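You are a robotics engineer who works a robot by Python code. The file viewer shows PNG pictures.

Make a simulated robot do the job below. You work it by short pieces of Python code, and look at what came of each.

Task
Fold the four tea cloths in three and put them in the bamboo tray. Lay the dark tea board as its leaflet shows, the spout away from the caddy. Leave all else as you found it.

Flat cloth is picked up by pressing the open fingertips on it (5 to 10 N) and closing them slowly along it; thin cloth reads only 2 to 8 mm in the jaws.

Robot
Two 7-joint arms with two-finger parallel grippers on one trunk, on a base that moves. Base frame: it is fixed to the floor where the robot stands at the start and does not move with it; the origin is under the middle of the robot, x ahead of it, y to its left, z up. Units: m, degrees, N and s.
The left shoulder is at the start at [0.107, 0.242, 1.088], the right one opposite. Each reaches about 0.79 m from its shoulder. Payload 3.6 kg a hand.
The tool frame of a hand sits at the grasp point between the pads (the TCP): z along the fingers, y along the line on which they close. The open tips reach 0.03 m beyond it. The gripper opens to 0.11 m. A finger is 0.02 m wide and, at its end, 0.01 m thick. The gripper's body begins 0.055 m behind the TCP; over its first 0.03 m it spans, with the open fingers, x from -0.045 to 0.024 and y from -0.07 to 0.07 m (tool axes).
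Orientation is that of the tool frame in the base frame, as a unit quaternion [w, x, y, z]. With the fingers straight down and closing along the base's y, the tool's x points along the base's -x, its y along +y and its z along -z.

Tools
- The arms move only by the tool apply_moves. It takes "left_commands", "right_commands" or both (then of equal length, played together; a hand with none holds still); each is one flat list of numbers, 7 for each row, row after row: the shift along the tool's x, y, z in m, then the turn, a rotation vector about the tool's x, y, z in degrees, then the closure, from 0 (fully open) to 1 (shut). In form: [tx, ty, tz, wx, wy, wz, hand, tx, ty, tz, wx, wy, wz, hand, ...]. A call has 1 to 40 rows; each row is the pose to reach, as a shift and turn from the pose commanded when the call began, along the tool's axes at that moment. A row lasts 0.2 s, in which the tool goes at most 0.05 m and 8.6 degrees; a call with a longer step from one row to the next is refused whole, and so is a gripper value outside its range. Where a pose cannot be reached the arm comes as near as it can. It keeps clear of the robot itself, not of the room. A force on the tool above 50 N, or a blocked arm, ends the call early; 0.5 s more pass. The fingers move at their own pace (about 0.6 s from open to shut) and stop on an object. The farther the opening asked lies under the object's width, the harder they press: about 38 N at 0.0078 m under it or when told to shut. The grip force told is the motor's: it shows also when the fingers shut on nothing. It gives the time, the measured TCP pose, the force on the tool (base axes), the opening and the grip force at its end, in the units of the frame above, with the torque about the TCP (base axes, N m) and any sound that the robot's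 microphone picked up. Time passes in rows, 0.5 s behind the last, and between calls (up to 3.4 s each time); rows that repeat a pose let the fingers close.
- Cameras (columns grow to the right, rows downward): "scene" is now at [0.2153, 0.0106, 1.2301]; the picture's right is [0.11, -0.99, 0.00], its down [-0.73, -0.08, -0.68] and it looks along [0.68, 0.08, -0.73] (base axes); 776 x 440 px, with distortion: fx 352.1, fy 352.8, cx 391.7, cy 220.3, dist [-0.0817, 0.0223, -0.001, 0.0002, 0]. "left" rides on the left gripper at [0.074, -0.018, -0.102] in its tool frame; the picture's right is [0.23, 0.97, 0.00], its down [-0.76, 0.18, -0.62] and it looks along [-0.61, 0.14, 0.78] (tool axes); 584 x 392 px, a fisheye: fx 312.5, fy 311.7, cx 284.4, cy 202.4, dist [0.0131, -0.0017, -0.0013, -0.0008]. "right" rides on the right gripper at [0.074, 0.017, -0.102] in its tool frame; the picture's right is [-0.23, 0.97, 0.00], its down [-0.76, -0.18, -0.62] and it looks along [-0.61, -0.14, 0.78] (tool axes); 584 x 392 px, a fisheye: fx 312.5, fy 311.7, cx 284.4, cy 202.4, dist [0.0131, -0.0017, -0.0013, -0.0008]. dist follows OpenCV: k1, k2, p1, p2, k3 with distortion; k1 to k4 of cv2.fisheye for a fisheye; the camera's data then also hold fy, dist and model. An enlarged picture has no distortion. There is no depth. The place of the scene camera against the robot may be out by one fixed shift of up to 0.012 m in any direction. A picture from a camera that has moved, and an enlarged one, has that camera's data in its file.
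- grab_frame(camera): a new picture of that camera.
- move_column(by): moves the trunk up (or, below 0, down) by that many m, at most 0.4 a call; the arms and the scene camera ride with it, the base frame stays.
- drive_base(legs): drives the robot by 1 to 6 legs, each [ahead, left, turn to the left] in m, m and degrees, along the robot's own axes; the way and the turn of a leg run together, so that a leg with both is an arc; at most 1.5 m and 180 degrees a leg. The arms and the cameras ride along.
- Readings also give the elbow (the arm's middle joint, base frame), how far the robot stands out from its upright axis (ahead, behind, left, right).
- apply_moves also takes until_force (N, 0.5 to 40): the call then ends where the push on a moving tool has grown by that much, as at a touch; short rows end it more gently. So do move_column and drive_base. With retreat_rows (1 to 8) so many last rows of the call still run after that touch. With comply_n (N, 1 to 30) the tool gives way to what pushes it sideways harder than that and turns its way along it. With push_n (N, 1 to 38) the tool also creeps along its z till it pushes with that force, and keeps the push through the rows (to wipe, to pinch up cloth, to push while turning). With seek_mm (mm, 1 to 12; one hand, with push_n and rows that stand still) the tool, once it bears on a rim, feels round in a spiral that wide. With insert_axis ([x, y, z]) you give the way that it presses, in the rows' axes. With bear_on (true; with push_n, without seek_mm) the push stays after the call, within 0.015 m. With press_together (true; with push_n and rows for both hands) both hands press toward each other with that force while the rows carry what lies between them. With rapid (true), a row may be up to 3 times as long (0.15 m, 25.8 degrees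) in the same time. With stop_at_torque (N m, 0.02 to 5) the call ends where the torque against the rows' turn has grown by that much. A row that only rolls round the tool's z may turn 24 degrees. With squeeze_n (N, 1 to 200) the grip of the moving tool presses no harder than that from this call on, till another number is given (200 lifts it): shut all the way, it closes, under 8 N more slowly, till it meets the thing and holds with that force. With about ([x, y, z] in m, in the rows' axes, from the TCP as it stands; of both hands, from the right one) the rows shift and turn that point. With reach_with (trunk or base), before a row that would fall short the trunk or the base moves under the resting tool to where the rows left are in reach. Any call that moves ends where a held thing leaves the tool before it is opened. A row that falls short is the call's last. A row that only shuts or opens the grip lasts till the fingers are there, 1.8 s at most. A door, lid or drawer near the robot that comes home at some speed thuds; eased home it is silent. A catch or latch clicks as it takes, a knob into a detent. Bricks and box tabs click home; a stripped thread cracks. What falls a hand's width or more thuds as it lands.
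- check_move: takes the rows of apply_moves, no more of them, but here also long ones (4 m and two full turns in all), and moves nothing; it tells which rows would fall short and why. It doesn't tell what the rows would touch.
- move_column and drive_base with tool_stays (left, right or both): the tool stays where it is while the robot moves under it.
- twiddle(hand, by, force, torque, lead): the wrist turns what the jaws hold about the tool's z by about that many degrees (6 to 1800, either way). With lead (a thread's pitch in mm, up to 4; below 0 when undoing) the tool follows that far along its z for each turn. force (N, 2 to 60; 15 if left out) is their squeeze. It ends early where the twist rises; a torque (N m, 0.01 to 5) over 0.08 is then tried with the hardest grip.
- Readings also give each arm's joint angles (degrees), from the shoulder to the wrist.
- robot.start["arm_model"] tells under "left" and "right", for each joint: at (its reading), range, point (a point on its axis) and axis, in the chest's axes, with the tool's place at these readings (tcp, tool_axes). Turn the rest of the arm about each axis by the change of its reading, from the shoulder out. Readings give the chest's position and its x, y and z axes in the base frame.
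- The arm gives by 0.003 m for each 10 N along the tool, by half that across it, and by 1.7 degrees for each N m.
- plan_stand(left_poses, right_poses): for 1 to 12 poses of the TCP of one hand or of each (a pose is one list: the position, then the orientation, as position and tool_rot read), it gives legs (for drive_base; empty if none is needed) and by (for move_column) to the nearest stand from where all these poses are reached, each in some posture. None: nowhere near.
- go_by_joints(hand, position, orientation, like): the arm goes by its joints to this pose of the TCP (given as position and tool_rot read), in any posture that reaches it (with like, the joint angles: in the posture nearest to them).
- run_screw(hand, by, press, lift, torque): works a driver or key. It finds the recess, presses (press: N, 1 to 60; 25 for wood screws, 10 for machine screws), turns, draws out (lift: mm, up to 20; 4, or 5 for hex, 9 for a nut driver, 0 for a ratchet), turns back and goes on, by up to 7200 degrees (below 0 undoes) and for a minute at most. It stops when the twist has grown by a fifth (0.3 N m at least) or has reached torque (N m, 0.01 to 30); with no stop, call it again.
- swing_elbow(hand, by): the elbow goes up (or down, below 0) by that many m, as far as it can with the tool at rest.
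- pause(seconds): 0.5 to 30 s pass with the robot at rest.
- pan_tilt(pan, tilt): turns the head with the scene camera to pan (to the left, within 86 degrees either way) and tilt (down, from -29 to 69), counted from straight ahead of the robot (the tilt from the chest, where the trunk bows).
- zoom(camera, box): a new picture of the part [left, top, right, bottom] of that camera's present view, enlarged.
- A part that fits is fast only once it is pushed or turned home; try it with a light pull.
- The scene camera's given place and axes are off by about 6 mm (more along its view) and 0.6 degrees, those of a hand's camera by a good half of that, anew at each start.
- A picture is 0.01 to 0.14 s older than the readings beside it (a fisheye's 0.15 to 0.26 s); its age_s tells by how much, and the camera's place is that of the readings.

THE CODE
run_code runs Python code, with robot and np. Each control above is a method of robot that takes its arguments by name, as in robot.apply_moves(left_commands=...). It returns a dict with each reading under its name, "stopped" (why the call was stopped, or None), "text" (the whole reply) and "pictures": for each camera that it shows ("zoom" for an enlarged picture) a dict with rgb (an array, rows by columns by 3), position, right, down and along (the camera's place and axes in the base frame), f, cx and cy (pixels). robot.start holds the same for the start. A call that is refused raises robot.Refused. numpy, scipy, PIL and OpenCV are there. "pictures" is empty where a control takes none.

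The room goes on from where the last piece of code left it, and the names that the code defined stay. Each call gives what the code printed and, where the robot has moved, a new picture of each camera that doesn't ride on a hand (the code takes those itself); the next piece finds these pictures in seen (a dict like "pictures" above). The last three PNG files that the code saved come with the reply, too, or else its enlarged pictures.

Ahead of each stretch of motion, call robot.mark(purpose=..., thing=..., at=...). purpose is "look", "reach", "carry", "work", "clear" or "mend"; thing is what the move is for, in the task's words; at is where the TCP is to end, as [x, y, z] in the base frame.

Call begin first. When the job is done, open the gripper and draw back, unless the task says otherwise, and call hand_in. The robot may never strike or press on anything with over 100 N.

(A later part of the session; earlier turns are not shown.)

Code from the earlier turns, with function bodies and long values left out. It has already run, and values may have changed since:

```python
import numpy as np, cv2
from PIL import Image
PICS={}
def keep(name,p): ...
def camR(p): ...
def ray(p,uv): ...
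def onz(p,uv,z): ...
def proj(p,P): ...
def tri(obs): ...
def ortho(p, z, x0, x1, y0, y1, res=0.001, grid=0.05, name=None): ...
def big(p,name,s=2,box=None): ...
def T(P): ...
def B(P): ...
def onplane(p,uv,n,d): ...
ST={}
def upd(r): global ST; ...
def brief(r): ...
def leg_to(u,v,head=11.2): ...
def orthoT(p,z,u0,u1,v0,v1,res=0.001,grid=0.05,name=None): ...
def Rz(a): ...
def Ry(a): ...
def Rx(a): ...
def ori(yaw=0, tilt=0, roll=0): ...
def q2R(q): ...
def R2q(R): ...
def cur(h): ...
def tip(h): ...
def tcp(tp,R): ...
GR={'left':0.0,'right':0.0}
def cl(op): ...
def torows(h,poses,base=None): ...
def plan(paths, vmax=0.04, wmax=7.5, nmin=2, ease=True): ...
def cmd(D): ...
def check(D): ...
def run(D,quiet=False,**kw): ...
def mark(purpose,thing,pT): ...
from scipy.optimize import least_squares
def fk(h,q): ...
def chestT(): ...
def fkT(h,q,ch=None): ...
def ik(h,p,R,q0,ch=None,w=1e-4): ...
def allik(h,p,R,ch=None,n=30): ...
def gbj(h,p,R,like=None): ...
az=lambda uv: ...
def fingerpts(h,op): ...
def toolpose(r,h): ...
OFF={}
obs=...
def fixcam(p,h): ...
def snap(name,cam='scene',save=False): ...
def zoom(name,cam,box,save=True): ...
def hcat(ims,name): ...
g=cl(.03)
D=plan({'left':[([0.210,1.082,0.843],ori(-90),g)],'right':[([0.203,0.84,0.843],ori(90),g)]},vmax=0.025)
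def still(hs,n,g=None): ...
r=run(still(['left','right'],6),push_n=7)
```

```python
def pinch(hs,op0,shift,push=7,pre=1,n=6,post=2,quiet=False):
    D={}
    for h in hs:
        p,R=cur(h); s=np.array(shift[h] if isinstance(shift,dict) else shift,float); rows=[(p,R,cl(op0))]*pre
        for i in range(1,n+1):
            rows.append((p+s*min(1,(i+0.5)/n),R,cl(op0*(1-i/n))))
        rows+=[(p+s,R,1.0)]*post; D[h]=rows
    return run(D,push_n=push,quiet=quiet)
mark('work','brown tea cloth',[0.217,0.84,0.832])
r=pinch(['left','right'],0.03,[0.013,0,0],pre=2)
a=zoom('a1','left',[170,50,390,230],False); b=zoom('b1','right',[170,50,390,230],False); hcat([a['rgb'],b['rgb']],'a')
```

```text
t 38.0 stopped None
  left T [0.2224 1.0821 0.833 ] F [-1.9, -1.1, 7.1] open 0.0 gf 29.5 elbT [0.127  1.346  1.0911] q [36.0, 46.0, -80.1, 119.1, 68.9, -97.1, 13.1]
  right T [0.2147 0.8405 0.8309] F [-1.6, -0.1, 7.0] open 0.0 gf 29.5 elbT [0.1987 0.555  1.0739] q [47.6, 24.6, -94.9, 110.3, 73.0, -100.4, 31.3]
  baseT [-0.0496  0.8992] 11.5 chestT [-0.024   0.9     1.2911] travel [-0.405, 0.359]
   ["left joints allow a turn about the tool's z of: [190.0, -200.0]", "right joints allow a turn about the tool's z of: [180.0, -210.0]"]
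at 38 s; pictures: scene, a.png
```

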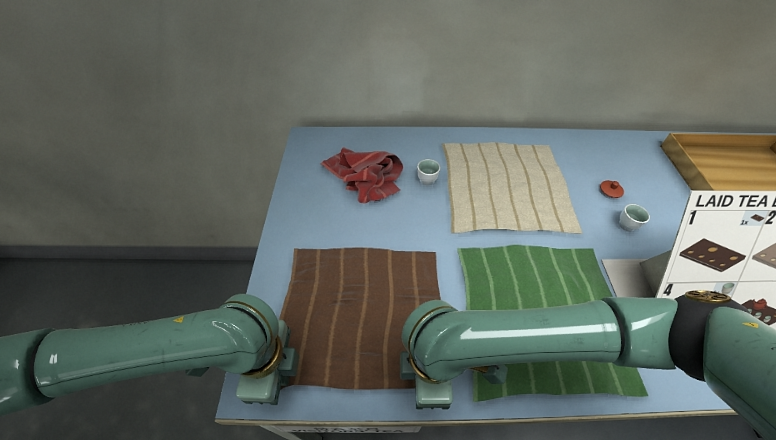

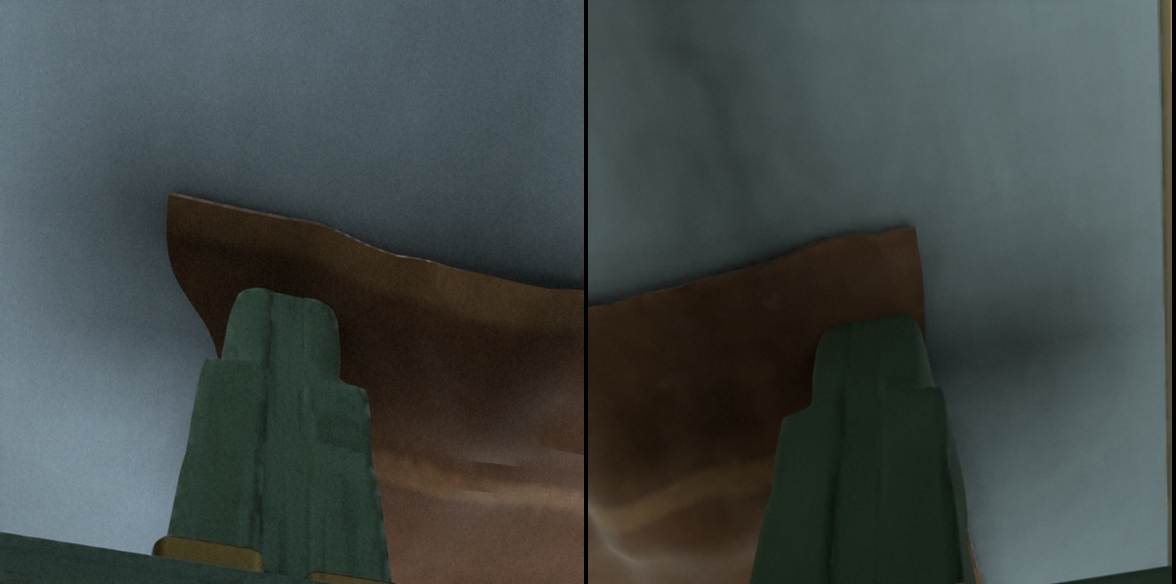

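```python
snap('l5','left'); snap('r5','right'); hcat([PICS['l5']['rgb'],PICS['r5']['rgb']],'a')
zoom('b','scene',[230,240,470,420]);
```

```text
at 38 s; pictures: a.png, b.png
```

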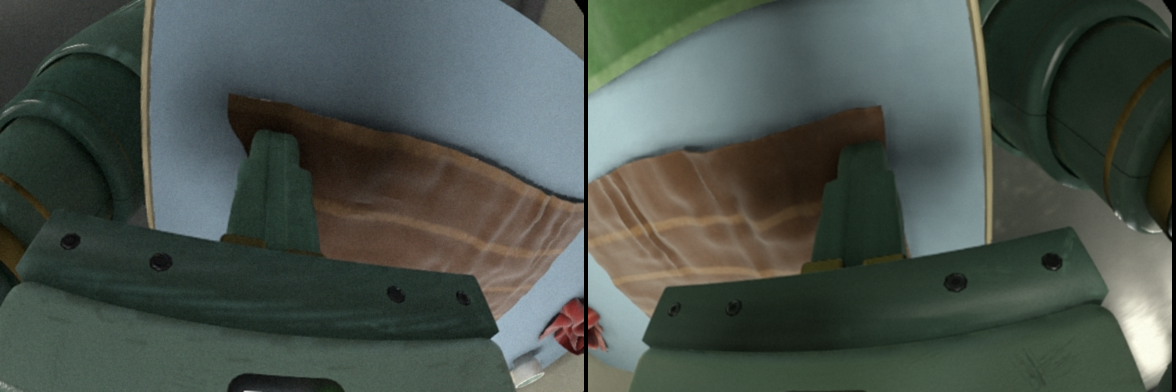

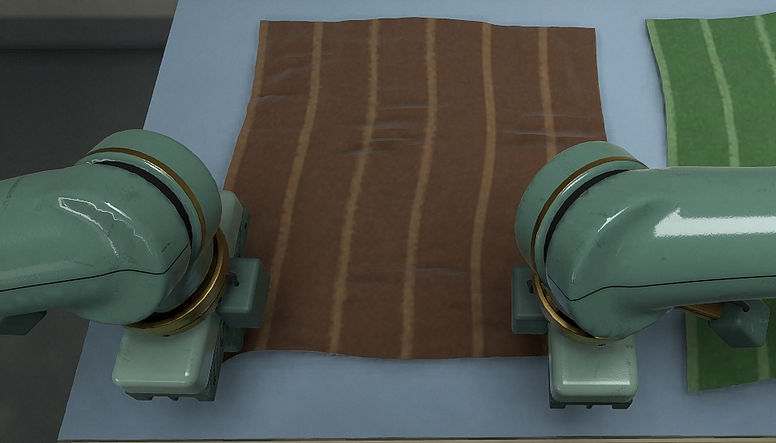

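```python
mark('work','brown tea cloth',[0.222,0.84,0.865])
D=plan({'left':[([0.228,1.082,0.866],ori(-90),1.0)],'right':[([0.221,0.8405,0.865],ori(90),1.0)]},vmax=0.02)
run(D)
snap('l5','left'); snap('r5','right'); hcat([PICS['l5']['rgb'],PICS['r5']['rgb']],'a')
```

```text
t 38.9 stopped stopped in row 3 (left hand): the held thing left the tool; the commanded pose is now the measured one
  left T [0.2276 1.0822 0.854 ] F [-0.2, 0.0, 0.0] open 0.0 gf 29.4 elbT [0.1327 1.3497 1.099 ] q [38.2, 46.8, -79.5, 122.1, 72.7, -100.6, 15.5]
  right T [0.2201 0.8399 0.8527] F [-0.1, 0.1, -0.1] open 0.0 gf 29.8 elbT [0.2075 0.5541 1.083 ] q [50.2, 24.8, -94.5, 113.4, 76.7, -104.3, 34.6]
  baseT [-0.0496  0.8992] 11.5 chestT [-0.0229  0.9004  1.291 ] travel [-0.404, 0.359]
   ["left joints allow a turn about the tool's z of: [190.0, -160.0]", "right joints allow a turn about the tool's z of: [140.0, -210.0]", 'stopped in row 3 (left hand): the held thing left the tool; the commanded pose is now the measured one']
at 39 s; pictures: scene, a.png
```

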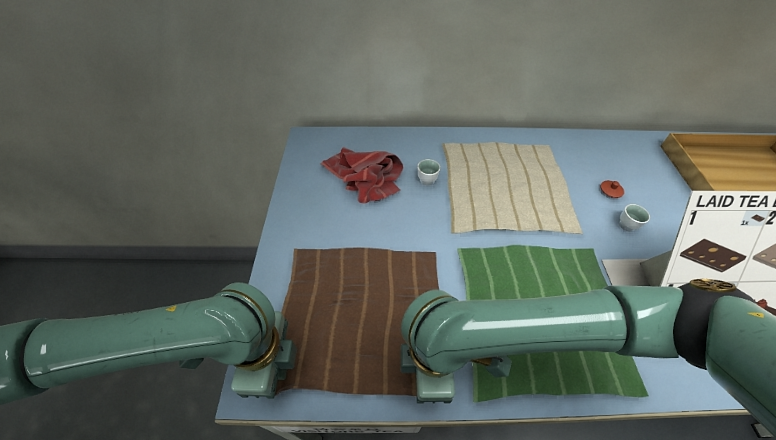

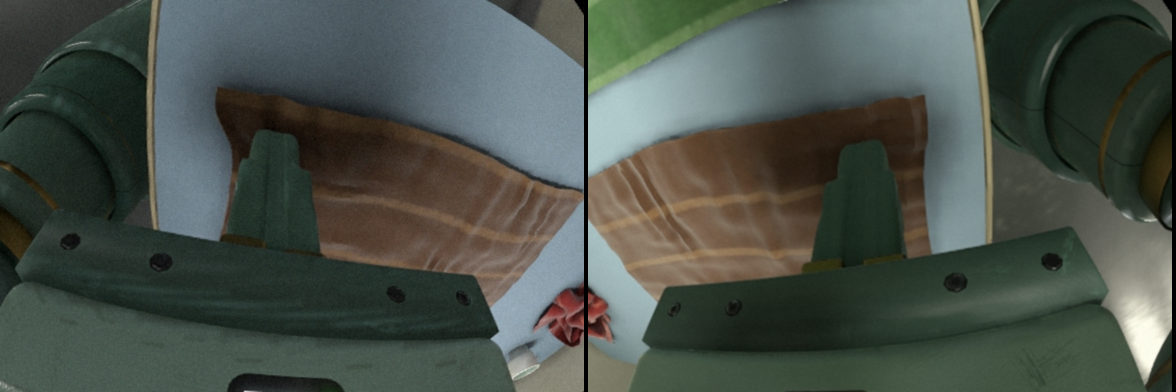

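```python
ZC=0.804
hcat([orthoT(PICS['l5'],ZC,0.15,0.55,0.95,1.15,res=0.0005,grid=0.02),orthoT(PICS['r5'],ZC,0.15,0.55,0.78,0.98,res=0.0005,grid=0.02)],'c')
p=snap('s5'); orthoT(p,ZC,0.14,0.56,0.74,1.2,res=0.0005,grid=0.02,name='b');
```

```text
at 39 s; pictures: c.png, b.png
```

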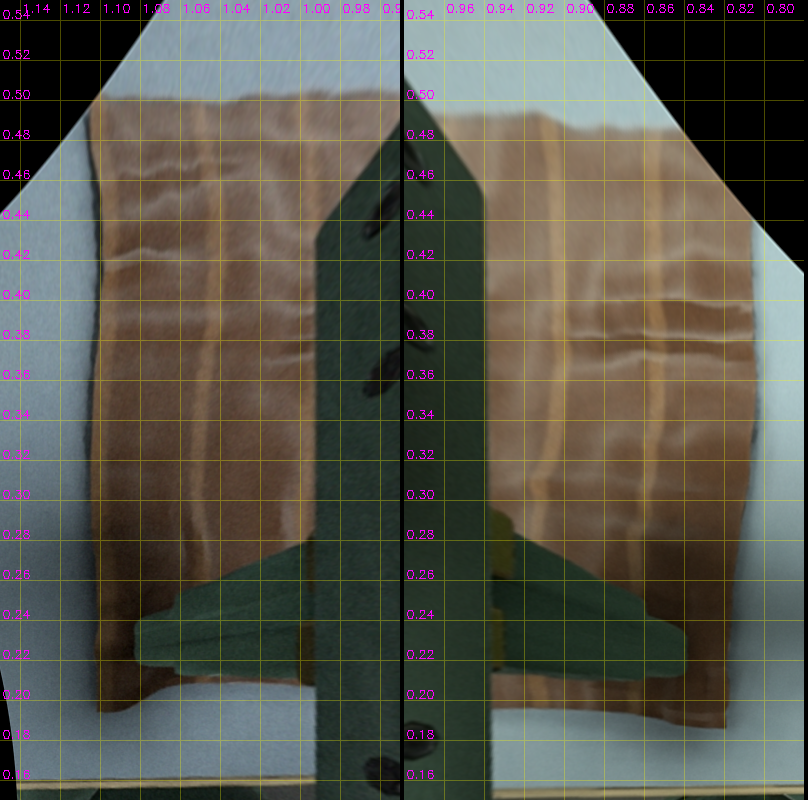

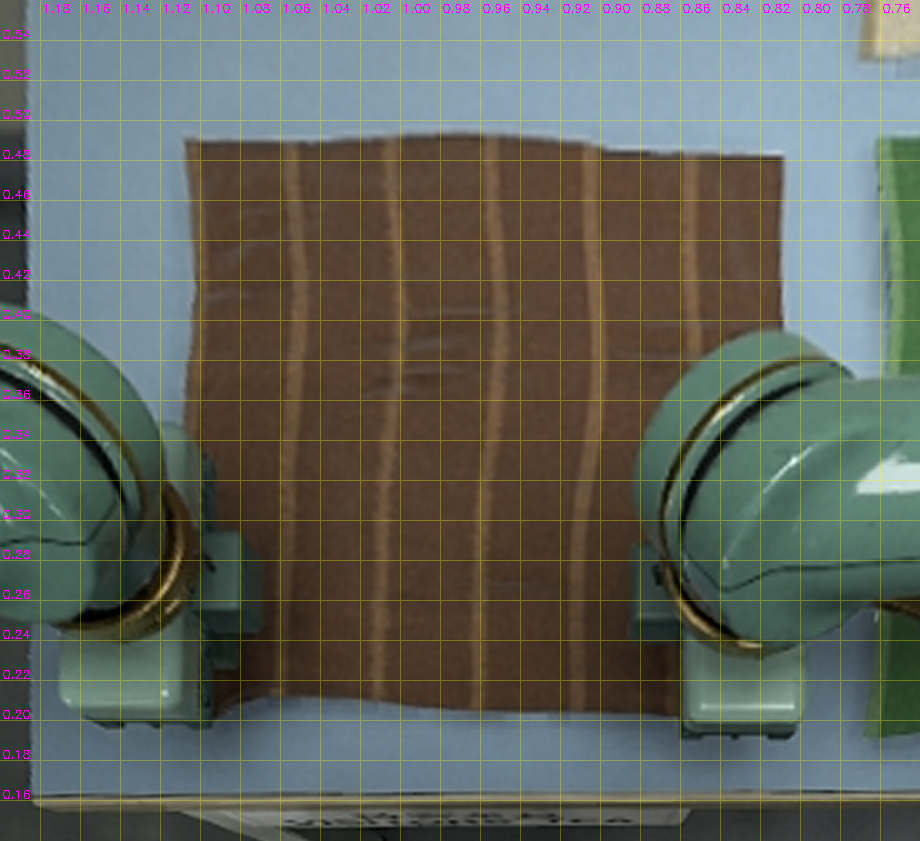

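```python
g=cl(.07)
mark('reach','brown tea cloth',[0.389,0.837,0.833])
D=plan({'left':[([0.33,1.076,0.868],ori(-90),g),([0.400,1.073,0.856],ori(-90),g),([0.400,1.073,0.838],ori(-90),g)],
        'right':[([0.32,0.838,0.867],ori(90),g),([0.389,0.837,0.855],ori(90),g),([0.389,0.837,0.836],ori(90),g)]},vmax=0.03)
c=check(D); print(c)
if 'every' in c:
    run(D)
    mark('work','brown tea cloth',[0.389,0.837,0.831])
    r=pinch(['left','right'],0.07,[0,0,0],pre=5,n=11)
    snap('l5','left'); snap('r5','right'); hcat([PICS['l5']['rgb'],PICS['r5']['rgb']],'a')
```

```text
every row is in reach
t 40.9 stopped None
  left T [0.4005 1.0725 0.838 ] F [0.2, 0.0, 0.5] open 0.07 gf 0.0 elbT [0.2066 1.2753 1.0988] q [49.9, 30.2, -72.6, 83.7, 82.2, -95.2, -10.3]
  right T [0.3888 0.8373 0.8362] F [-0.4, 0.2, 0.0] open 0.0703 gf 0.1 elbT [0.2419 0.5995 1.1039] q [56.4, 16.1, -84.2, 77.6, 83.1, -92.8, 1.0]
  baseT [-0.0496  0.8992] 11.5 chestT [-0.0229  0.9003  1.291 ] travel [-0.404, 0.359]
   ["left joints allow a turn about the tool's z of: [160.0, -180.0]", "right joints allow a turn about the tool's z of: [170.0, -170.0]"]
t 45.0 stopped None
  left T [0.3997 1.0725 0.8331] F [0.8, -1.8, 6.8] open 0.0028 gf 37.7 elbT [0.2042 1.2736 1.096 ] q [49.4, 30.0, -72.6, 83.1, 80.9, -94.0, -11.2]
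  right T [0.3891 0.8374 0.8292] F [-1.0, 1.1, 7.4] open 0.0028 gf 37.7 elbT [0.2407 0.6026 1.101 ] q [55.7, 15.5, -84.1, 75.7, 82.4, -91.5, -0.8]
  baseT [-0.0496  0.8992] 11.5 chestT [-0.0242  0.8999  1.2909] travel [-0.404, 0.359]
   ["left joints allow a turn about the tool's z of: [160.0, -210.0]", "right joints allow a turn about the tool's z of: [170.0, -170.0]"]
at 45 s; pictures: scene, a.png
```

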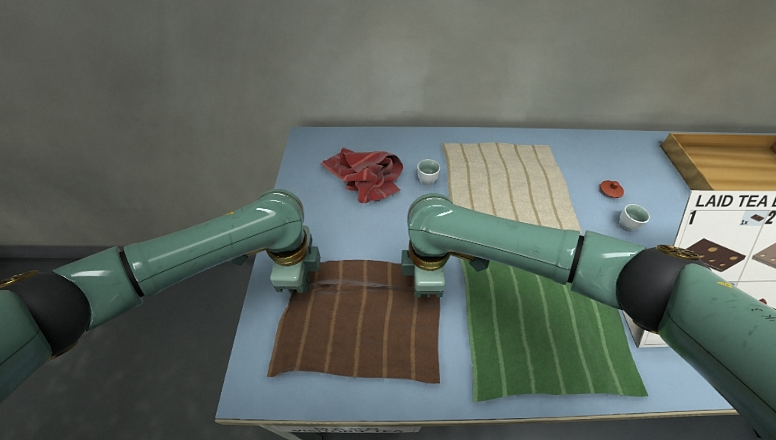

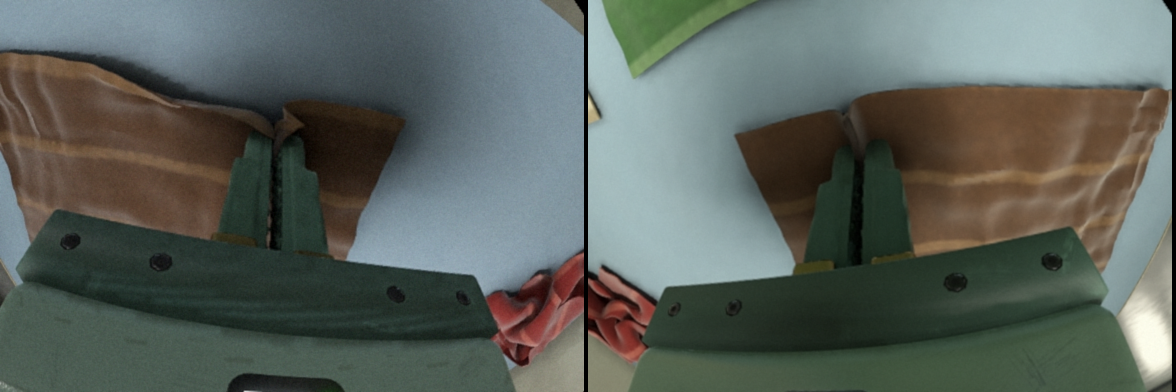

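```python
hcat([orthoT(PICS['l5'],ZC,0.18,0.52,0.95,1.15,res=0.0005,grid=0.02),orthoT(PICS['r5'],ZC,0.18,0.52,0.78,0.98,res=0.0005,grid=0.02)],'c')
p=zoom('s5','scene',[240,230,470,410],False); orthoT(p,ZC,0.18,0.52,0.74,1.2,res=0.0005,grid=0.02,name='b');
a=zoom('a1','left',[220,70,340,190],False); b=zoom('b1','right',[210,70,330,190],False); hcat([a['rgb'],b['rgb']],'a')
```

```text
at 45 s; pictures: c.png, b.png, a.png
```

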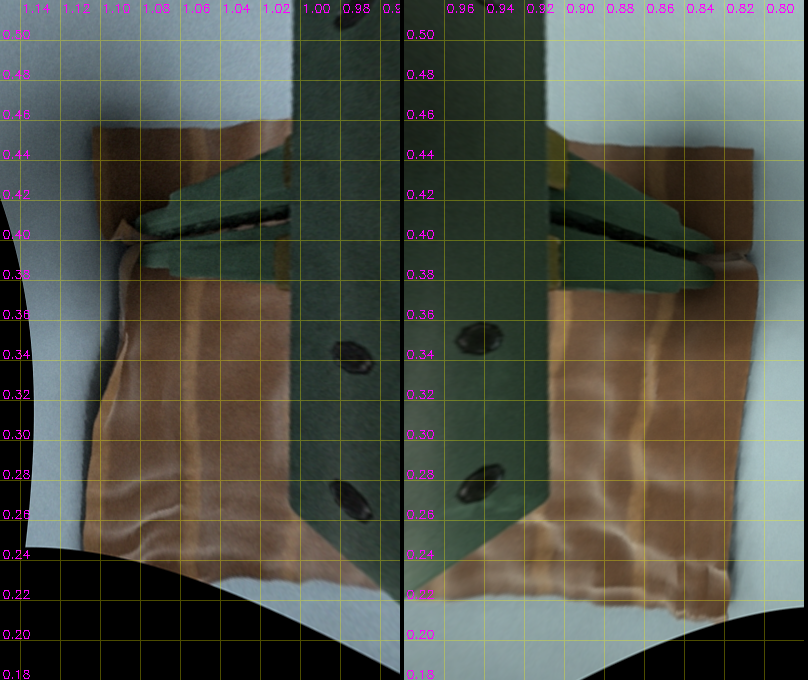

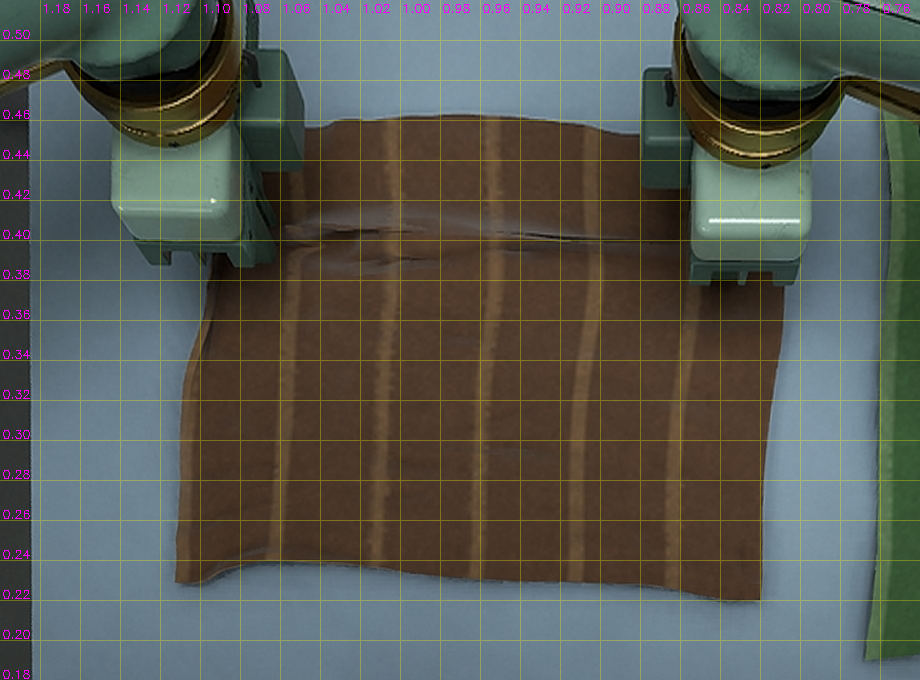

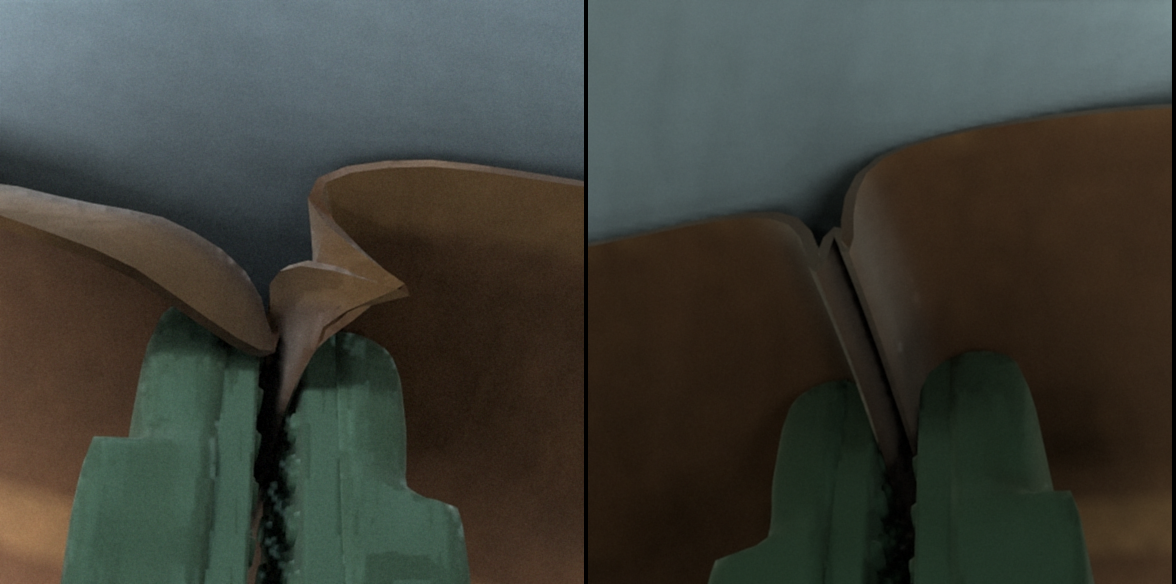

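```python
YAW={'left':-90,'right':90}
def arc(h,u_end,v_end,hmax,tilt,z_end=0.817,n=7):
    t0=tip(h); out=[]
    for i in range(1,n+1):
        a=np.pi*i/n; f=(1-np.cos(a))/2
        z=t0[2]+(z_end-t0[2])*f+hmax*np.sin(a)
        R=ori(YAW[h],tilt*i/n)
        out.append((tcp([t0[0]+(u_end-t0[0])*f,t0[1]+(v_end-t0[1])*f,z],R),R,1.0))
    return out
D=plan({'left':arc('left',0.254,1.080,0.052,-35,0.818),'right':arc('right',0.242,0.843,0.052,-35,0.815)},vmax=0.018,wmax=4)
c=check(D); print(len(D['left']),c)
if 'every' in c:
    mark('work','brown tea cloth',D['right'][-1][0]); run(D)
    snap('l5','left'); snap('r5','right'); hcat([PICS['l5']['rgb'],PICS['r5']['rgb']],'a')
    zoom('b','scene',[220,280,480,430])
```

```text
14 every row is in reach
t 48.2 stopped None
  left T [0.2361 1.079  0.8413] F [-0.3, -0.9, 0.8] open 0.0028 gf 37.9 elbT [0.0816 1.3539 1.075 ] q [25.0, 47.8, -86.3, 125.7, 16.6, -92.7, 27.8]
  right T [0.2245 0.8436 0.8358] F [0.3, -0.7, -0.1] open 0.0028 gf 38.0 elbT [0.1723 0.5663 1.0478] q [41.7, 22.3, -107.1, 115.3, 33.8, -114.4, 53.4]
  baseT [-0.0496  0.8992] 11.5 chestT [-0.0231  0.9003  1.2912] travel [-0.404, 0.359]
   ["left joints allow a turn about the tool's z of: [250.0, -230.0]", "right joints allow a turn about the tool's z of: [190.0, -260.0]"]
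at 48 s; pictures: scene, a.png, b.png
```

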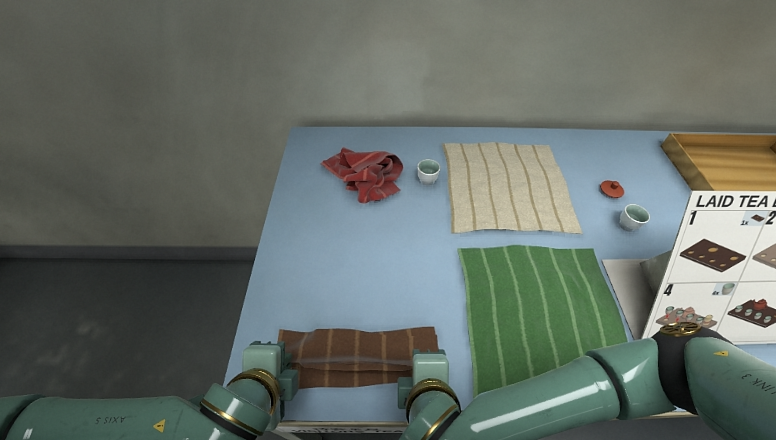

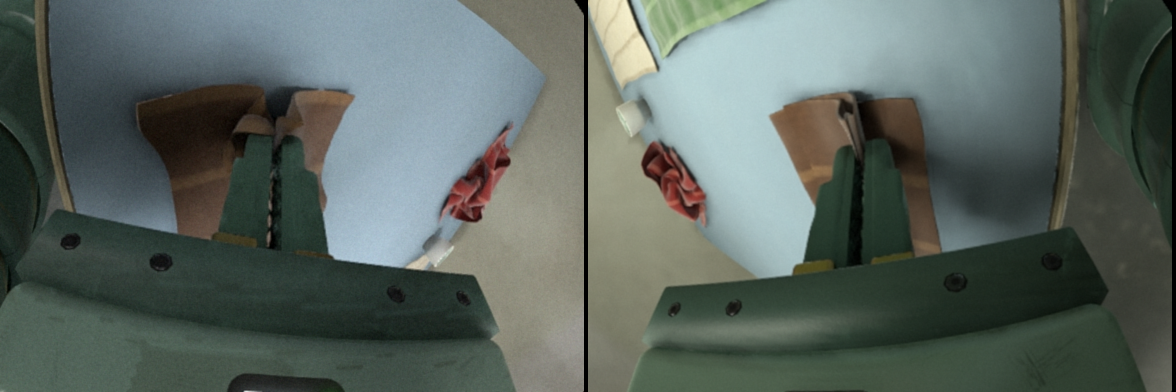

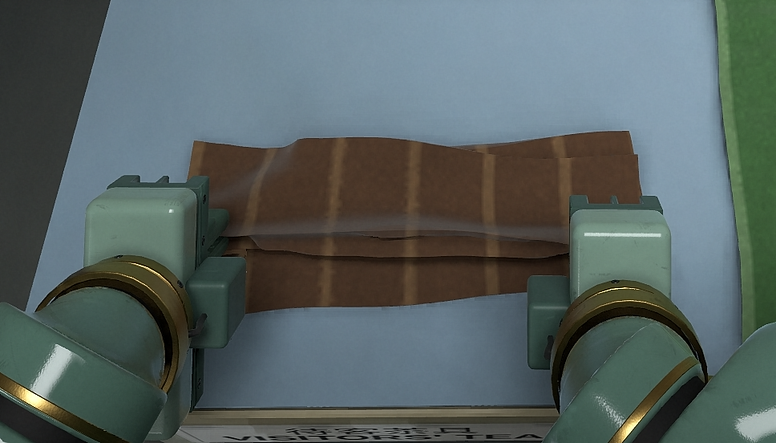

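```python
orthoT(PICS['b'],ZC+0.003,0.16,0.40,0.74,1.2,res=0.0005,grid=0.02,name='c');
a=zoom('a1','left',[150,50,380,220],False); b=zoom('b1','right',[160,50,390,220],False); hcat([a['rgb'],b['rgb']],'a')
print(tip('left'),tip('right'))
```

```text
[0.2531 1.079  0.8166] [0.2418 0.8435 0.8113]
at 48 s; pictures: c.png, a.png
```

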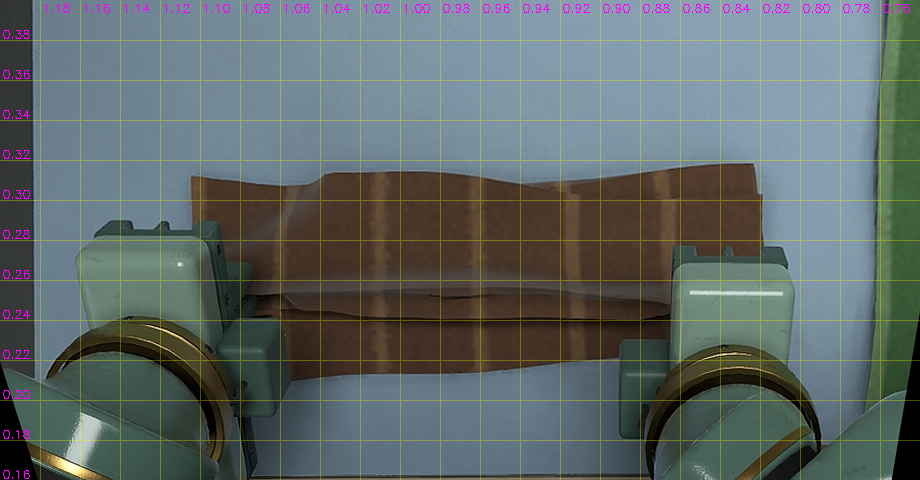

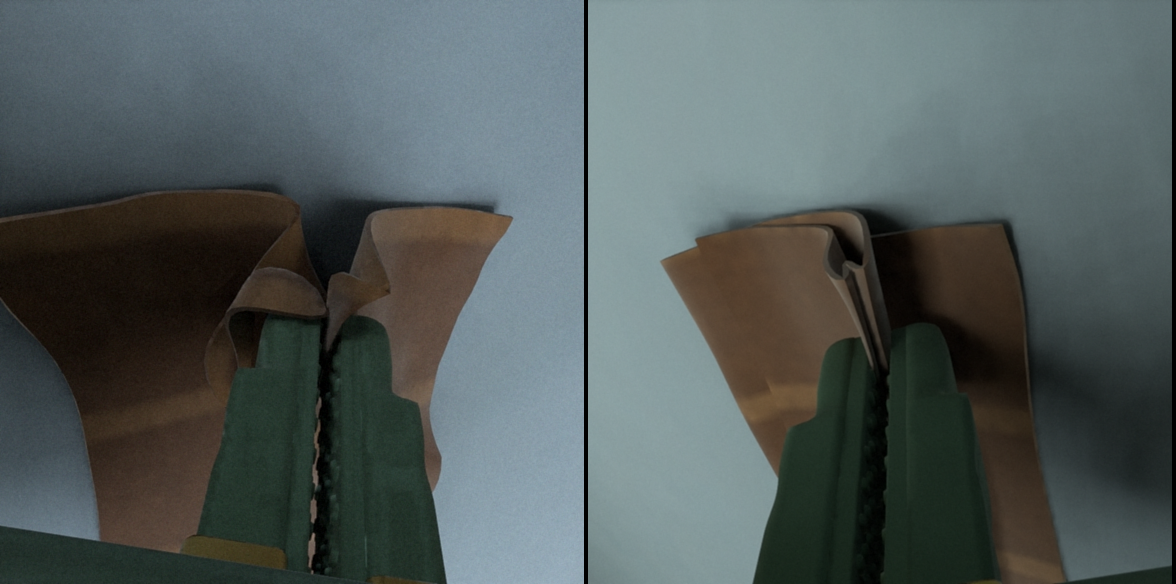

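```python
def release_back(hs,op=0.03,back=0.05,final=None,sign=None):
    W={}
    for h in hs:
        p,R=cur(h); y=R[:,1]*np.sign(R[2,1])   # upward along the closing line
        p1=p+y*op/2
        W[h]=[(p1,R,cl(op)),(p1-R[:,2]*back+np.array([-0.01,0,0]),R,cl(op))]+(final[h] if final else [])
    return W
W=release_back(['left','right'])
D=plan(W,vmax=0.008); D={h:w for h,w in D.items()}
mark('clear','brown tea cloth',D['right'][-1][0])
D=plan(W,vmax=0.012); run(D)
snap('l5','left'); snap('r5','right'); hcat([PICS['l5']['rgb'],PICS['r5']['rgb']],'a')
zoom('b','scene',[220,280,480,430]);
```

```text
t 49.8 stopped None
  left T [0.2409 1.0802 0.871 ] F [-0.5, -0.6, -0.9] open 0.0308 gf 0.1 elbT [0.0827 1.3597 1.0821] q [25.8, 49.3, -83.6, 131.2, 21.8, -97.5, 26.9]
  right T [0.2348 0.8428 0.8556] F [0.2, -0.8, -0.4] open 0.0308 gf 0.0 elbT [0.1763 0.5614 1.0529] q [42.6, 23.2, -104.3, 118.3, 36.9, -116.9, 52.1]
  baseT [-0.0496  0.8992] 11.5 chestT [-0.0229  0.9003  1.2911] travel [-0.404, 0.359]
   ["right hand out of reach, approached as far as the arm can: row 5 (row 5: the arm would meet the robot's body; short by 0.012 m and 0.0 degrees)", "left joints allow a turn about the tool's z of: [250.0, -230.0]", "right joints allow a turn about the tool's z of: [20.0, -260.0]"]
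at 50 s; pictures: scene, a.png, b.png
```

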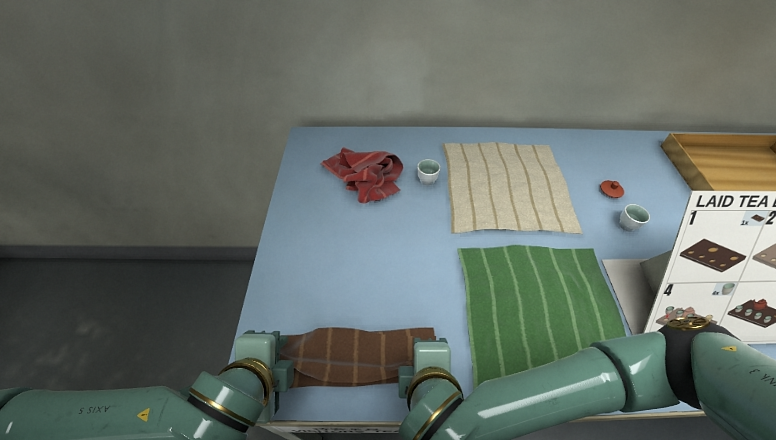

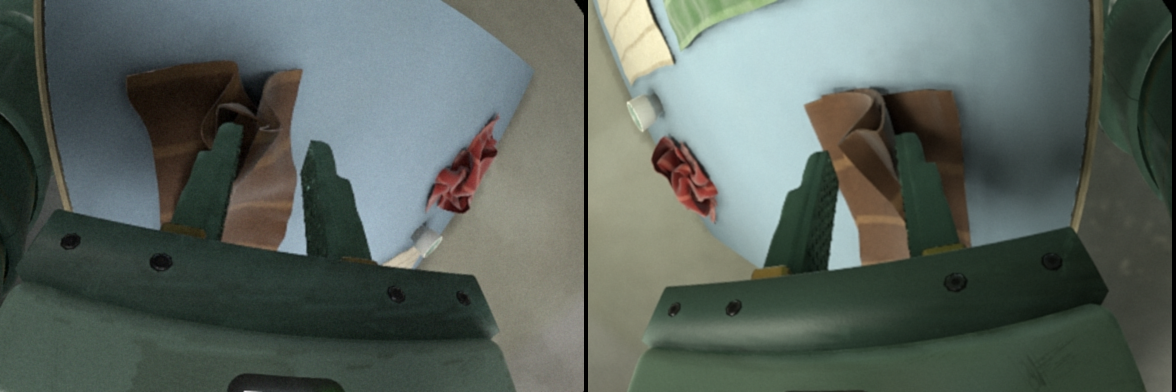

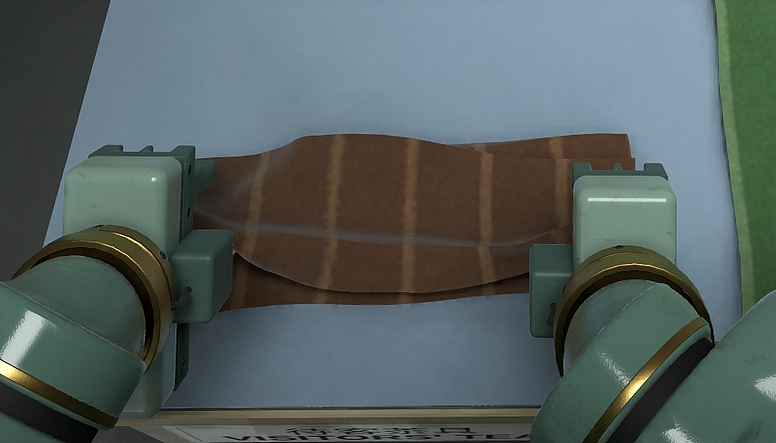

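```python
g=cl(.03)
pl,Rl=cur('left'); pr,Rr=cur('right')
D=plan({'left':[(pl+[-0.008,0.035,0.0],Rl,g),(pl+[-0.005,0.065,0.02],ori(-90,-25),g),(np.array([0.27,1.15,0.93]),ori(-90,0),g)],
        'right':[(pr+[-0.008,-0.035,0.004],Rr,g),(pr+[-0.005,-0.065,0.025],ori(90,-25),g),(np.array([0.27,0.775,0.93]),ori(90,0),g)]},vmax=0.025)
c=check(D); print(c)
if 'every' in c:
    mark('clear','brown tea cloth',[0.27,0.775,0.93]); run(D)
    snap('l5','left'); snap('r5','right'); hcat([PICS['l5']['rgb'],PICS['r5']['rgb']],'a')
    zoom('b','scene',[240,290,470,420]);
```

```text
every row is in reach
t 51.8 stopped None
  left T [0.2699 1.1494 0.9299] F [0.2, -0.3, -0.4] open 0.0308 gf 0.0 elbT [0.1332 1.3989 1.173 ] q [51.4, 60.2, -77.5, 126.9, 88.8, -99.5, 7.0]
  right T [0.2699 0.7758 0.93  ] F [0.2, 0.1, 0.1] open 0.0308 gf 0.0 elbT [0.2247 0.4918 1.1543] q [63.5, 37.4, -91.3, 122.0, 91.8, -104.4, 28.4]
  baseT [-0.0497  0.8992] 11.5 chestT [-0.0228  0.9004  1.2909] travel [-0.404, 0.359]
   ["left joints allow a turn about the tool's z of: [170.0, -160.0]", "right joints allow a turn about the tool's z of: [140.0, -200.0]"]
at 52 s; pictures: scene, a.png, b.png
```

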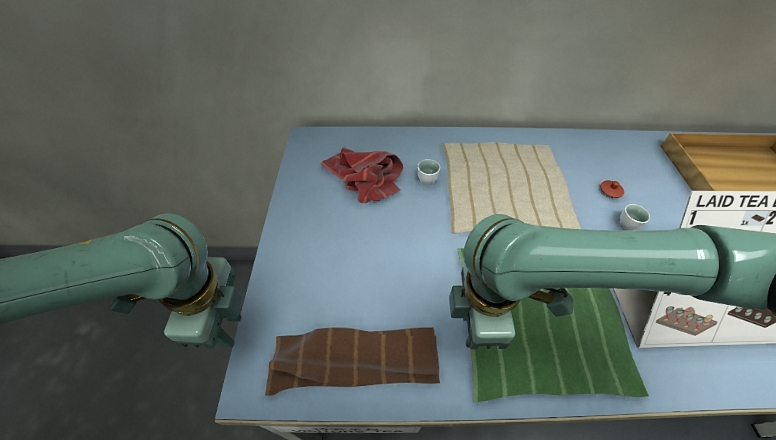

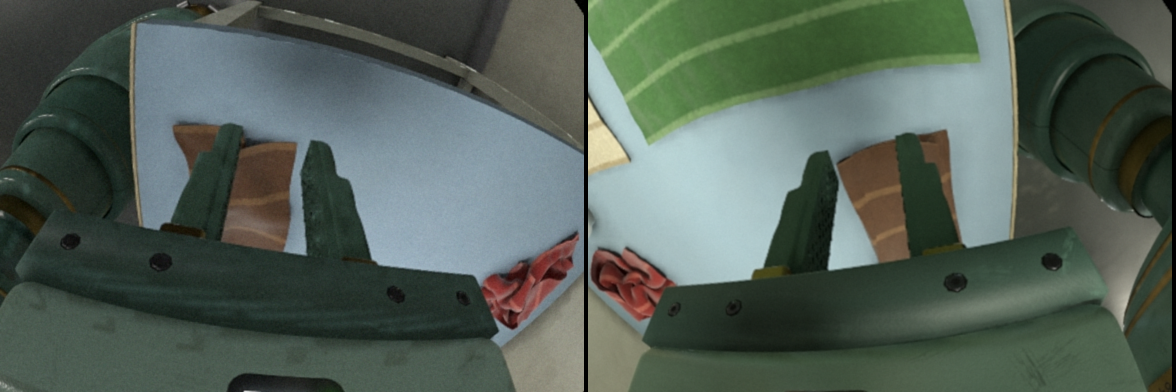

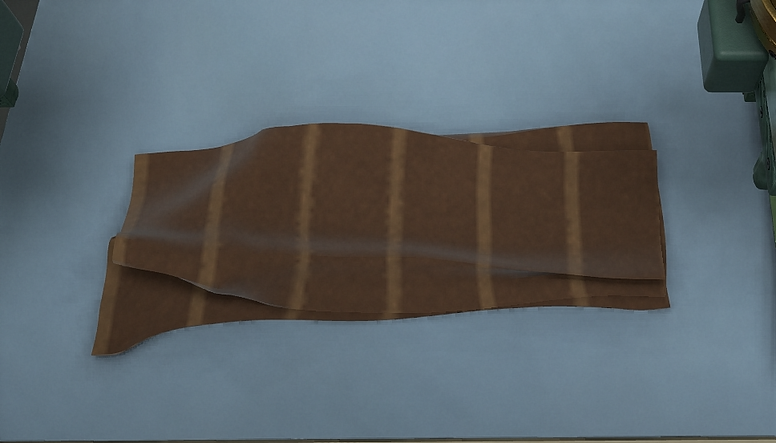

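```python
orthoT(PICS['b'],ZC+0.003,0.16,0.40,0.74,1.2,res=0.0005,grid=0.02,name='c');
a=zoom('a1','left',[160,90,320,250],False); b=zoom('b1','right',[230,100,390,260],False); hcat([a['rgb'],b['rgb']],'a')
zoom('b2','scene',[255,320,345,400]);
```

```text
at 52 s; pictures: c.png, a.png, b2.png
```

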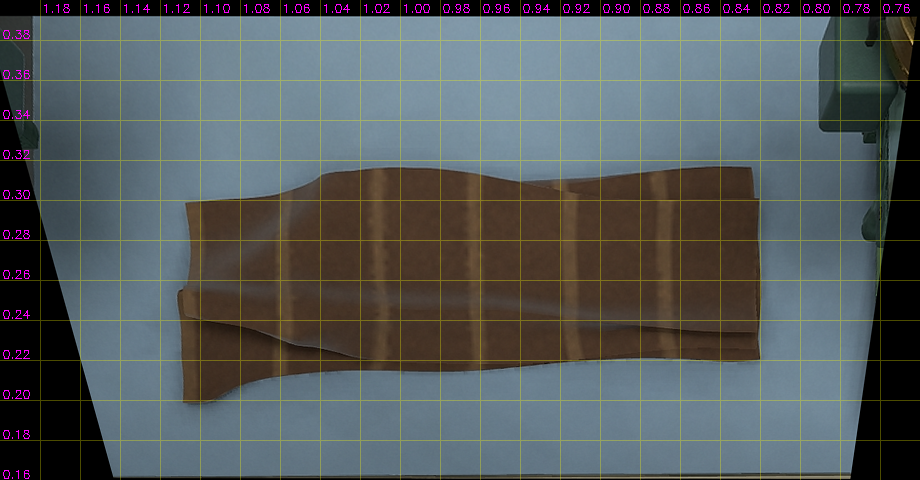

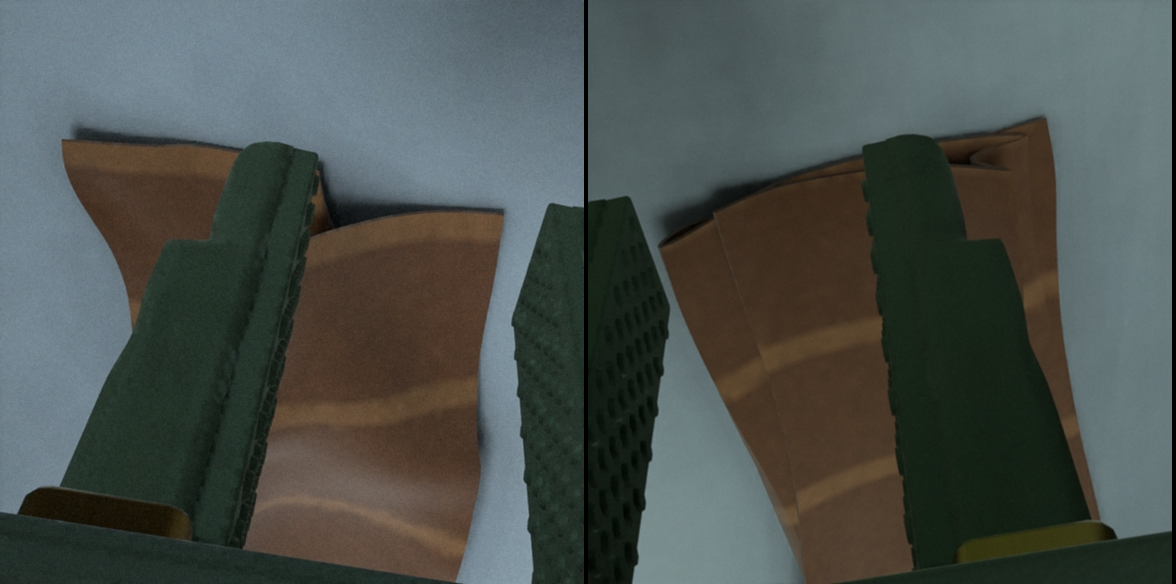

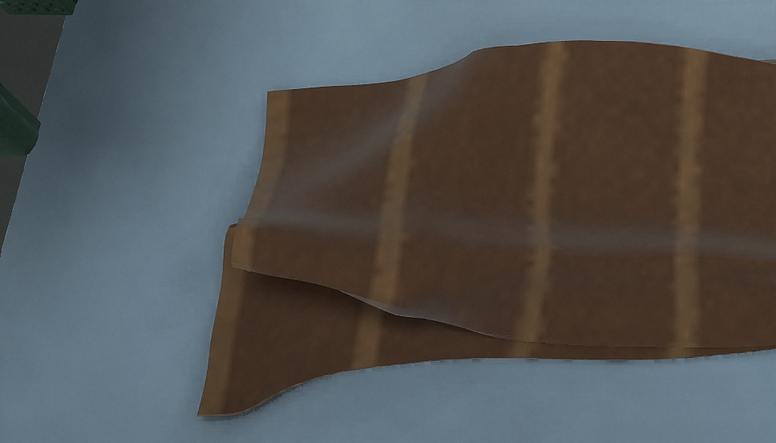

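```python
print(T(onz(PICS['a1'],[(503,210),(478,420),(62,140)],ZC+0.002)))
print(T(onz(PICS['b1'],[(125,212),(175,358),(72,244),(456,118)],ZC+0.002)))
for nm,a,b in [('flapL',('a1',(503,210)),(135,155)),('botL',('a1',(62,140)),(92,355)),('flapR',('b1',(125,212)),(657,150)),('botR',('b1',(456,118)),(669,308))]:
    X,e=tri([(PICS[a[0]],a[1]),(PICS['b'],b)]); print(nm,T(X),e,T(onz(PICS['b'],b,ZC+.002)))
```

```text
[[0.296  1.1105 0.806 ]
 [0.3055 1.0467 0.806 ]
 [0.1935 1.1049 0.806 ]]
[[0.2941 0.8218 0.806 ]
 [0.2926 0.8674 0.806 ]
 [0.3091 0.8275 0.806 ]
 [0.2147 0.8152 0.806 ]]
flapL [0.298  1.1086 0.8033] [0.0015876410808770742, 0.0015876410808770714] [0.2987 1.1075 0.806 ]
botL [0.1965 1.1072 0.812 ] [0.0015180294520316694, 0.0015180294520315892] [0.199  1.1085 0.806 ]
flapR [0.2961 0.8201 0.8113] [0.0031371621826569145, 0.003137162182656896] [0.3012 0.82   0.806 ]
botR [0.2175 0.8183 0.8041] [0.0037477305760833016, 0.0037477305760831763] [0.2204 0.8204 0.806 ]
at 52 s; pictures: none, as the robot has not moved
```

```python
Rl=ori(-90,-10); Rr=ori(90,-10); g=cl(0.004)
mark('mend','brown tea cloth',tcp([0.34,0.848,0.803],Rr))
D=plan({'left':[(tcp([0.290,1.085,0.835],Rl),Rl,g),(tcp([0.291,1.083,0.812],Rl),Rl,g)],'right':[(tcp([0.288,0.846,0.835],Rr),Rr,g),(tcp([0.290,0.848,0.811],Rr),Rr,g)]},vmax=0.03)
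run(D,quiet=True)
def drag(hs,d,push=3,pre=4,step=0.015):
    D={}; n=int(np.ceil(max(np.linalg.norm(d[h]) for h in hs)/step))
    for h in hs:
        p,R=cur(h); D[h]=[(p,R,GR[h])]*pre+[(p+np.array(d[h])*(i/n),R,GR[h]) for i in range(1,n+1)]
    return run(D,push_n=push)
drag(['left','right'],{'left':[0.055,0,0],'right':[0.055,0,0]},push=3,pre=5,step=0.012)
snap('l5','left'); snap('r5','right'); hcat([PICS['l5']['rgb'],PICS['r5']['rgb']],'a')
zoom('b','scene',[240,270,470,410]);
```

```text
t 56.2 stopped None
  left T [0.3421 1.0823 0.8357] F [-0.1, -0.1, 0.1] open 0.005 gf 0.1 elbT [0.1703 1.324  1.1031] q [45.8, 40.7, -79.7, 104.1, 66.1, -87.7, 2.5]
  right T [0.3418 0.8473 0.8346] F [0.1, -0.2, -0.2] open 0.0034 gf 0.0 elbT [0.2338 0.5796 1.101 ] q [55.8, 20.0, -93.3, 94.1, 68.8, -90.8, 19.0]
  baseT [-0.0496  0.8992] 11.5 chestT [-0.0228  0.9003  1.2909] travel [-0.404, 0.359]
   ["left joints allow a turn about the tool's z of: [200.0, -210.0]", "right joints allow a turn about the tool's z of: [190.0, -200.0]"]
at 56 s; pictures: scene, a.png, b.png
```

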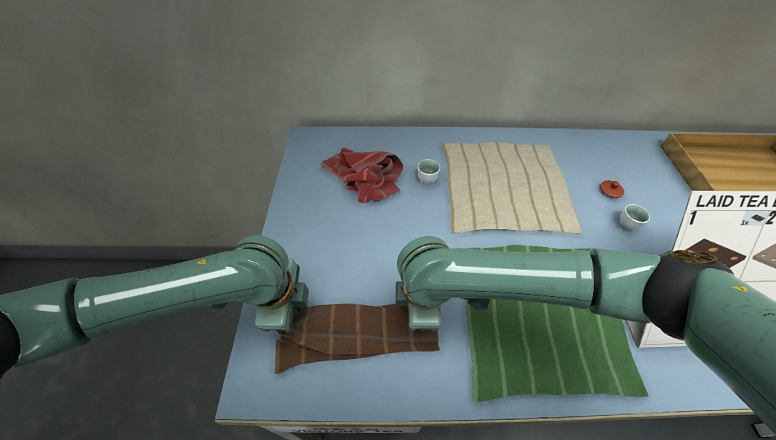

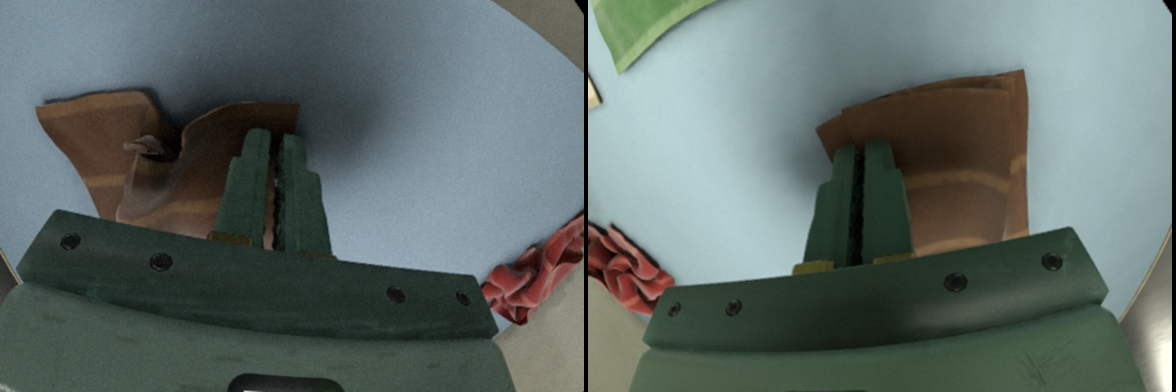

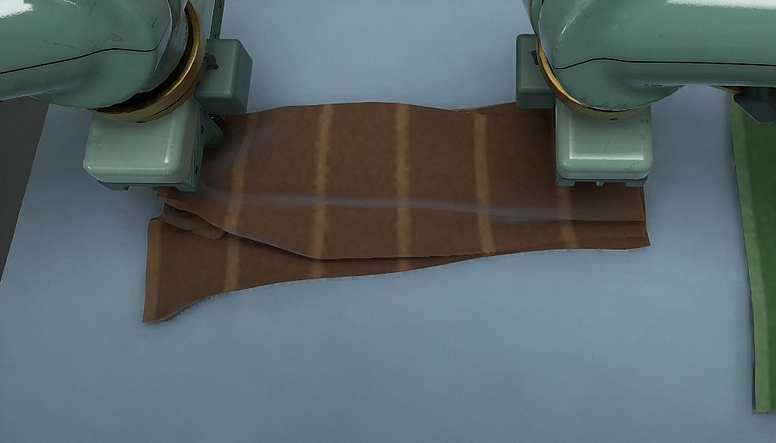

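```python
zoom('a','left',[70,70,250,230]); zoom('c','scene',[268,315,338,385])
p=zoom('s5','scene',[240,270,470,410],False); orthoT(p,ZC+0.003,0.18,0.44,0.74,1.2,res=0.0005,grid=0.02,name='b');
print(tip('left'),tip('right'))
```

```text
[0.3471 1.0822 0.8061] [0.3471 0.8472 0.8051]
at 56 s; pictures: a.png, c.png, b.png
```

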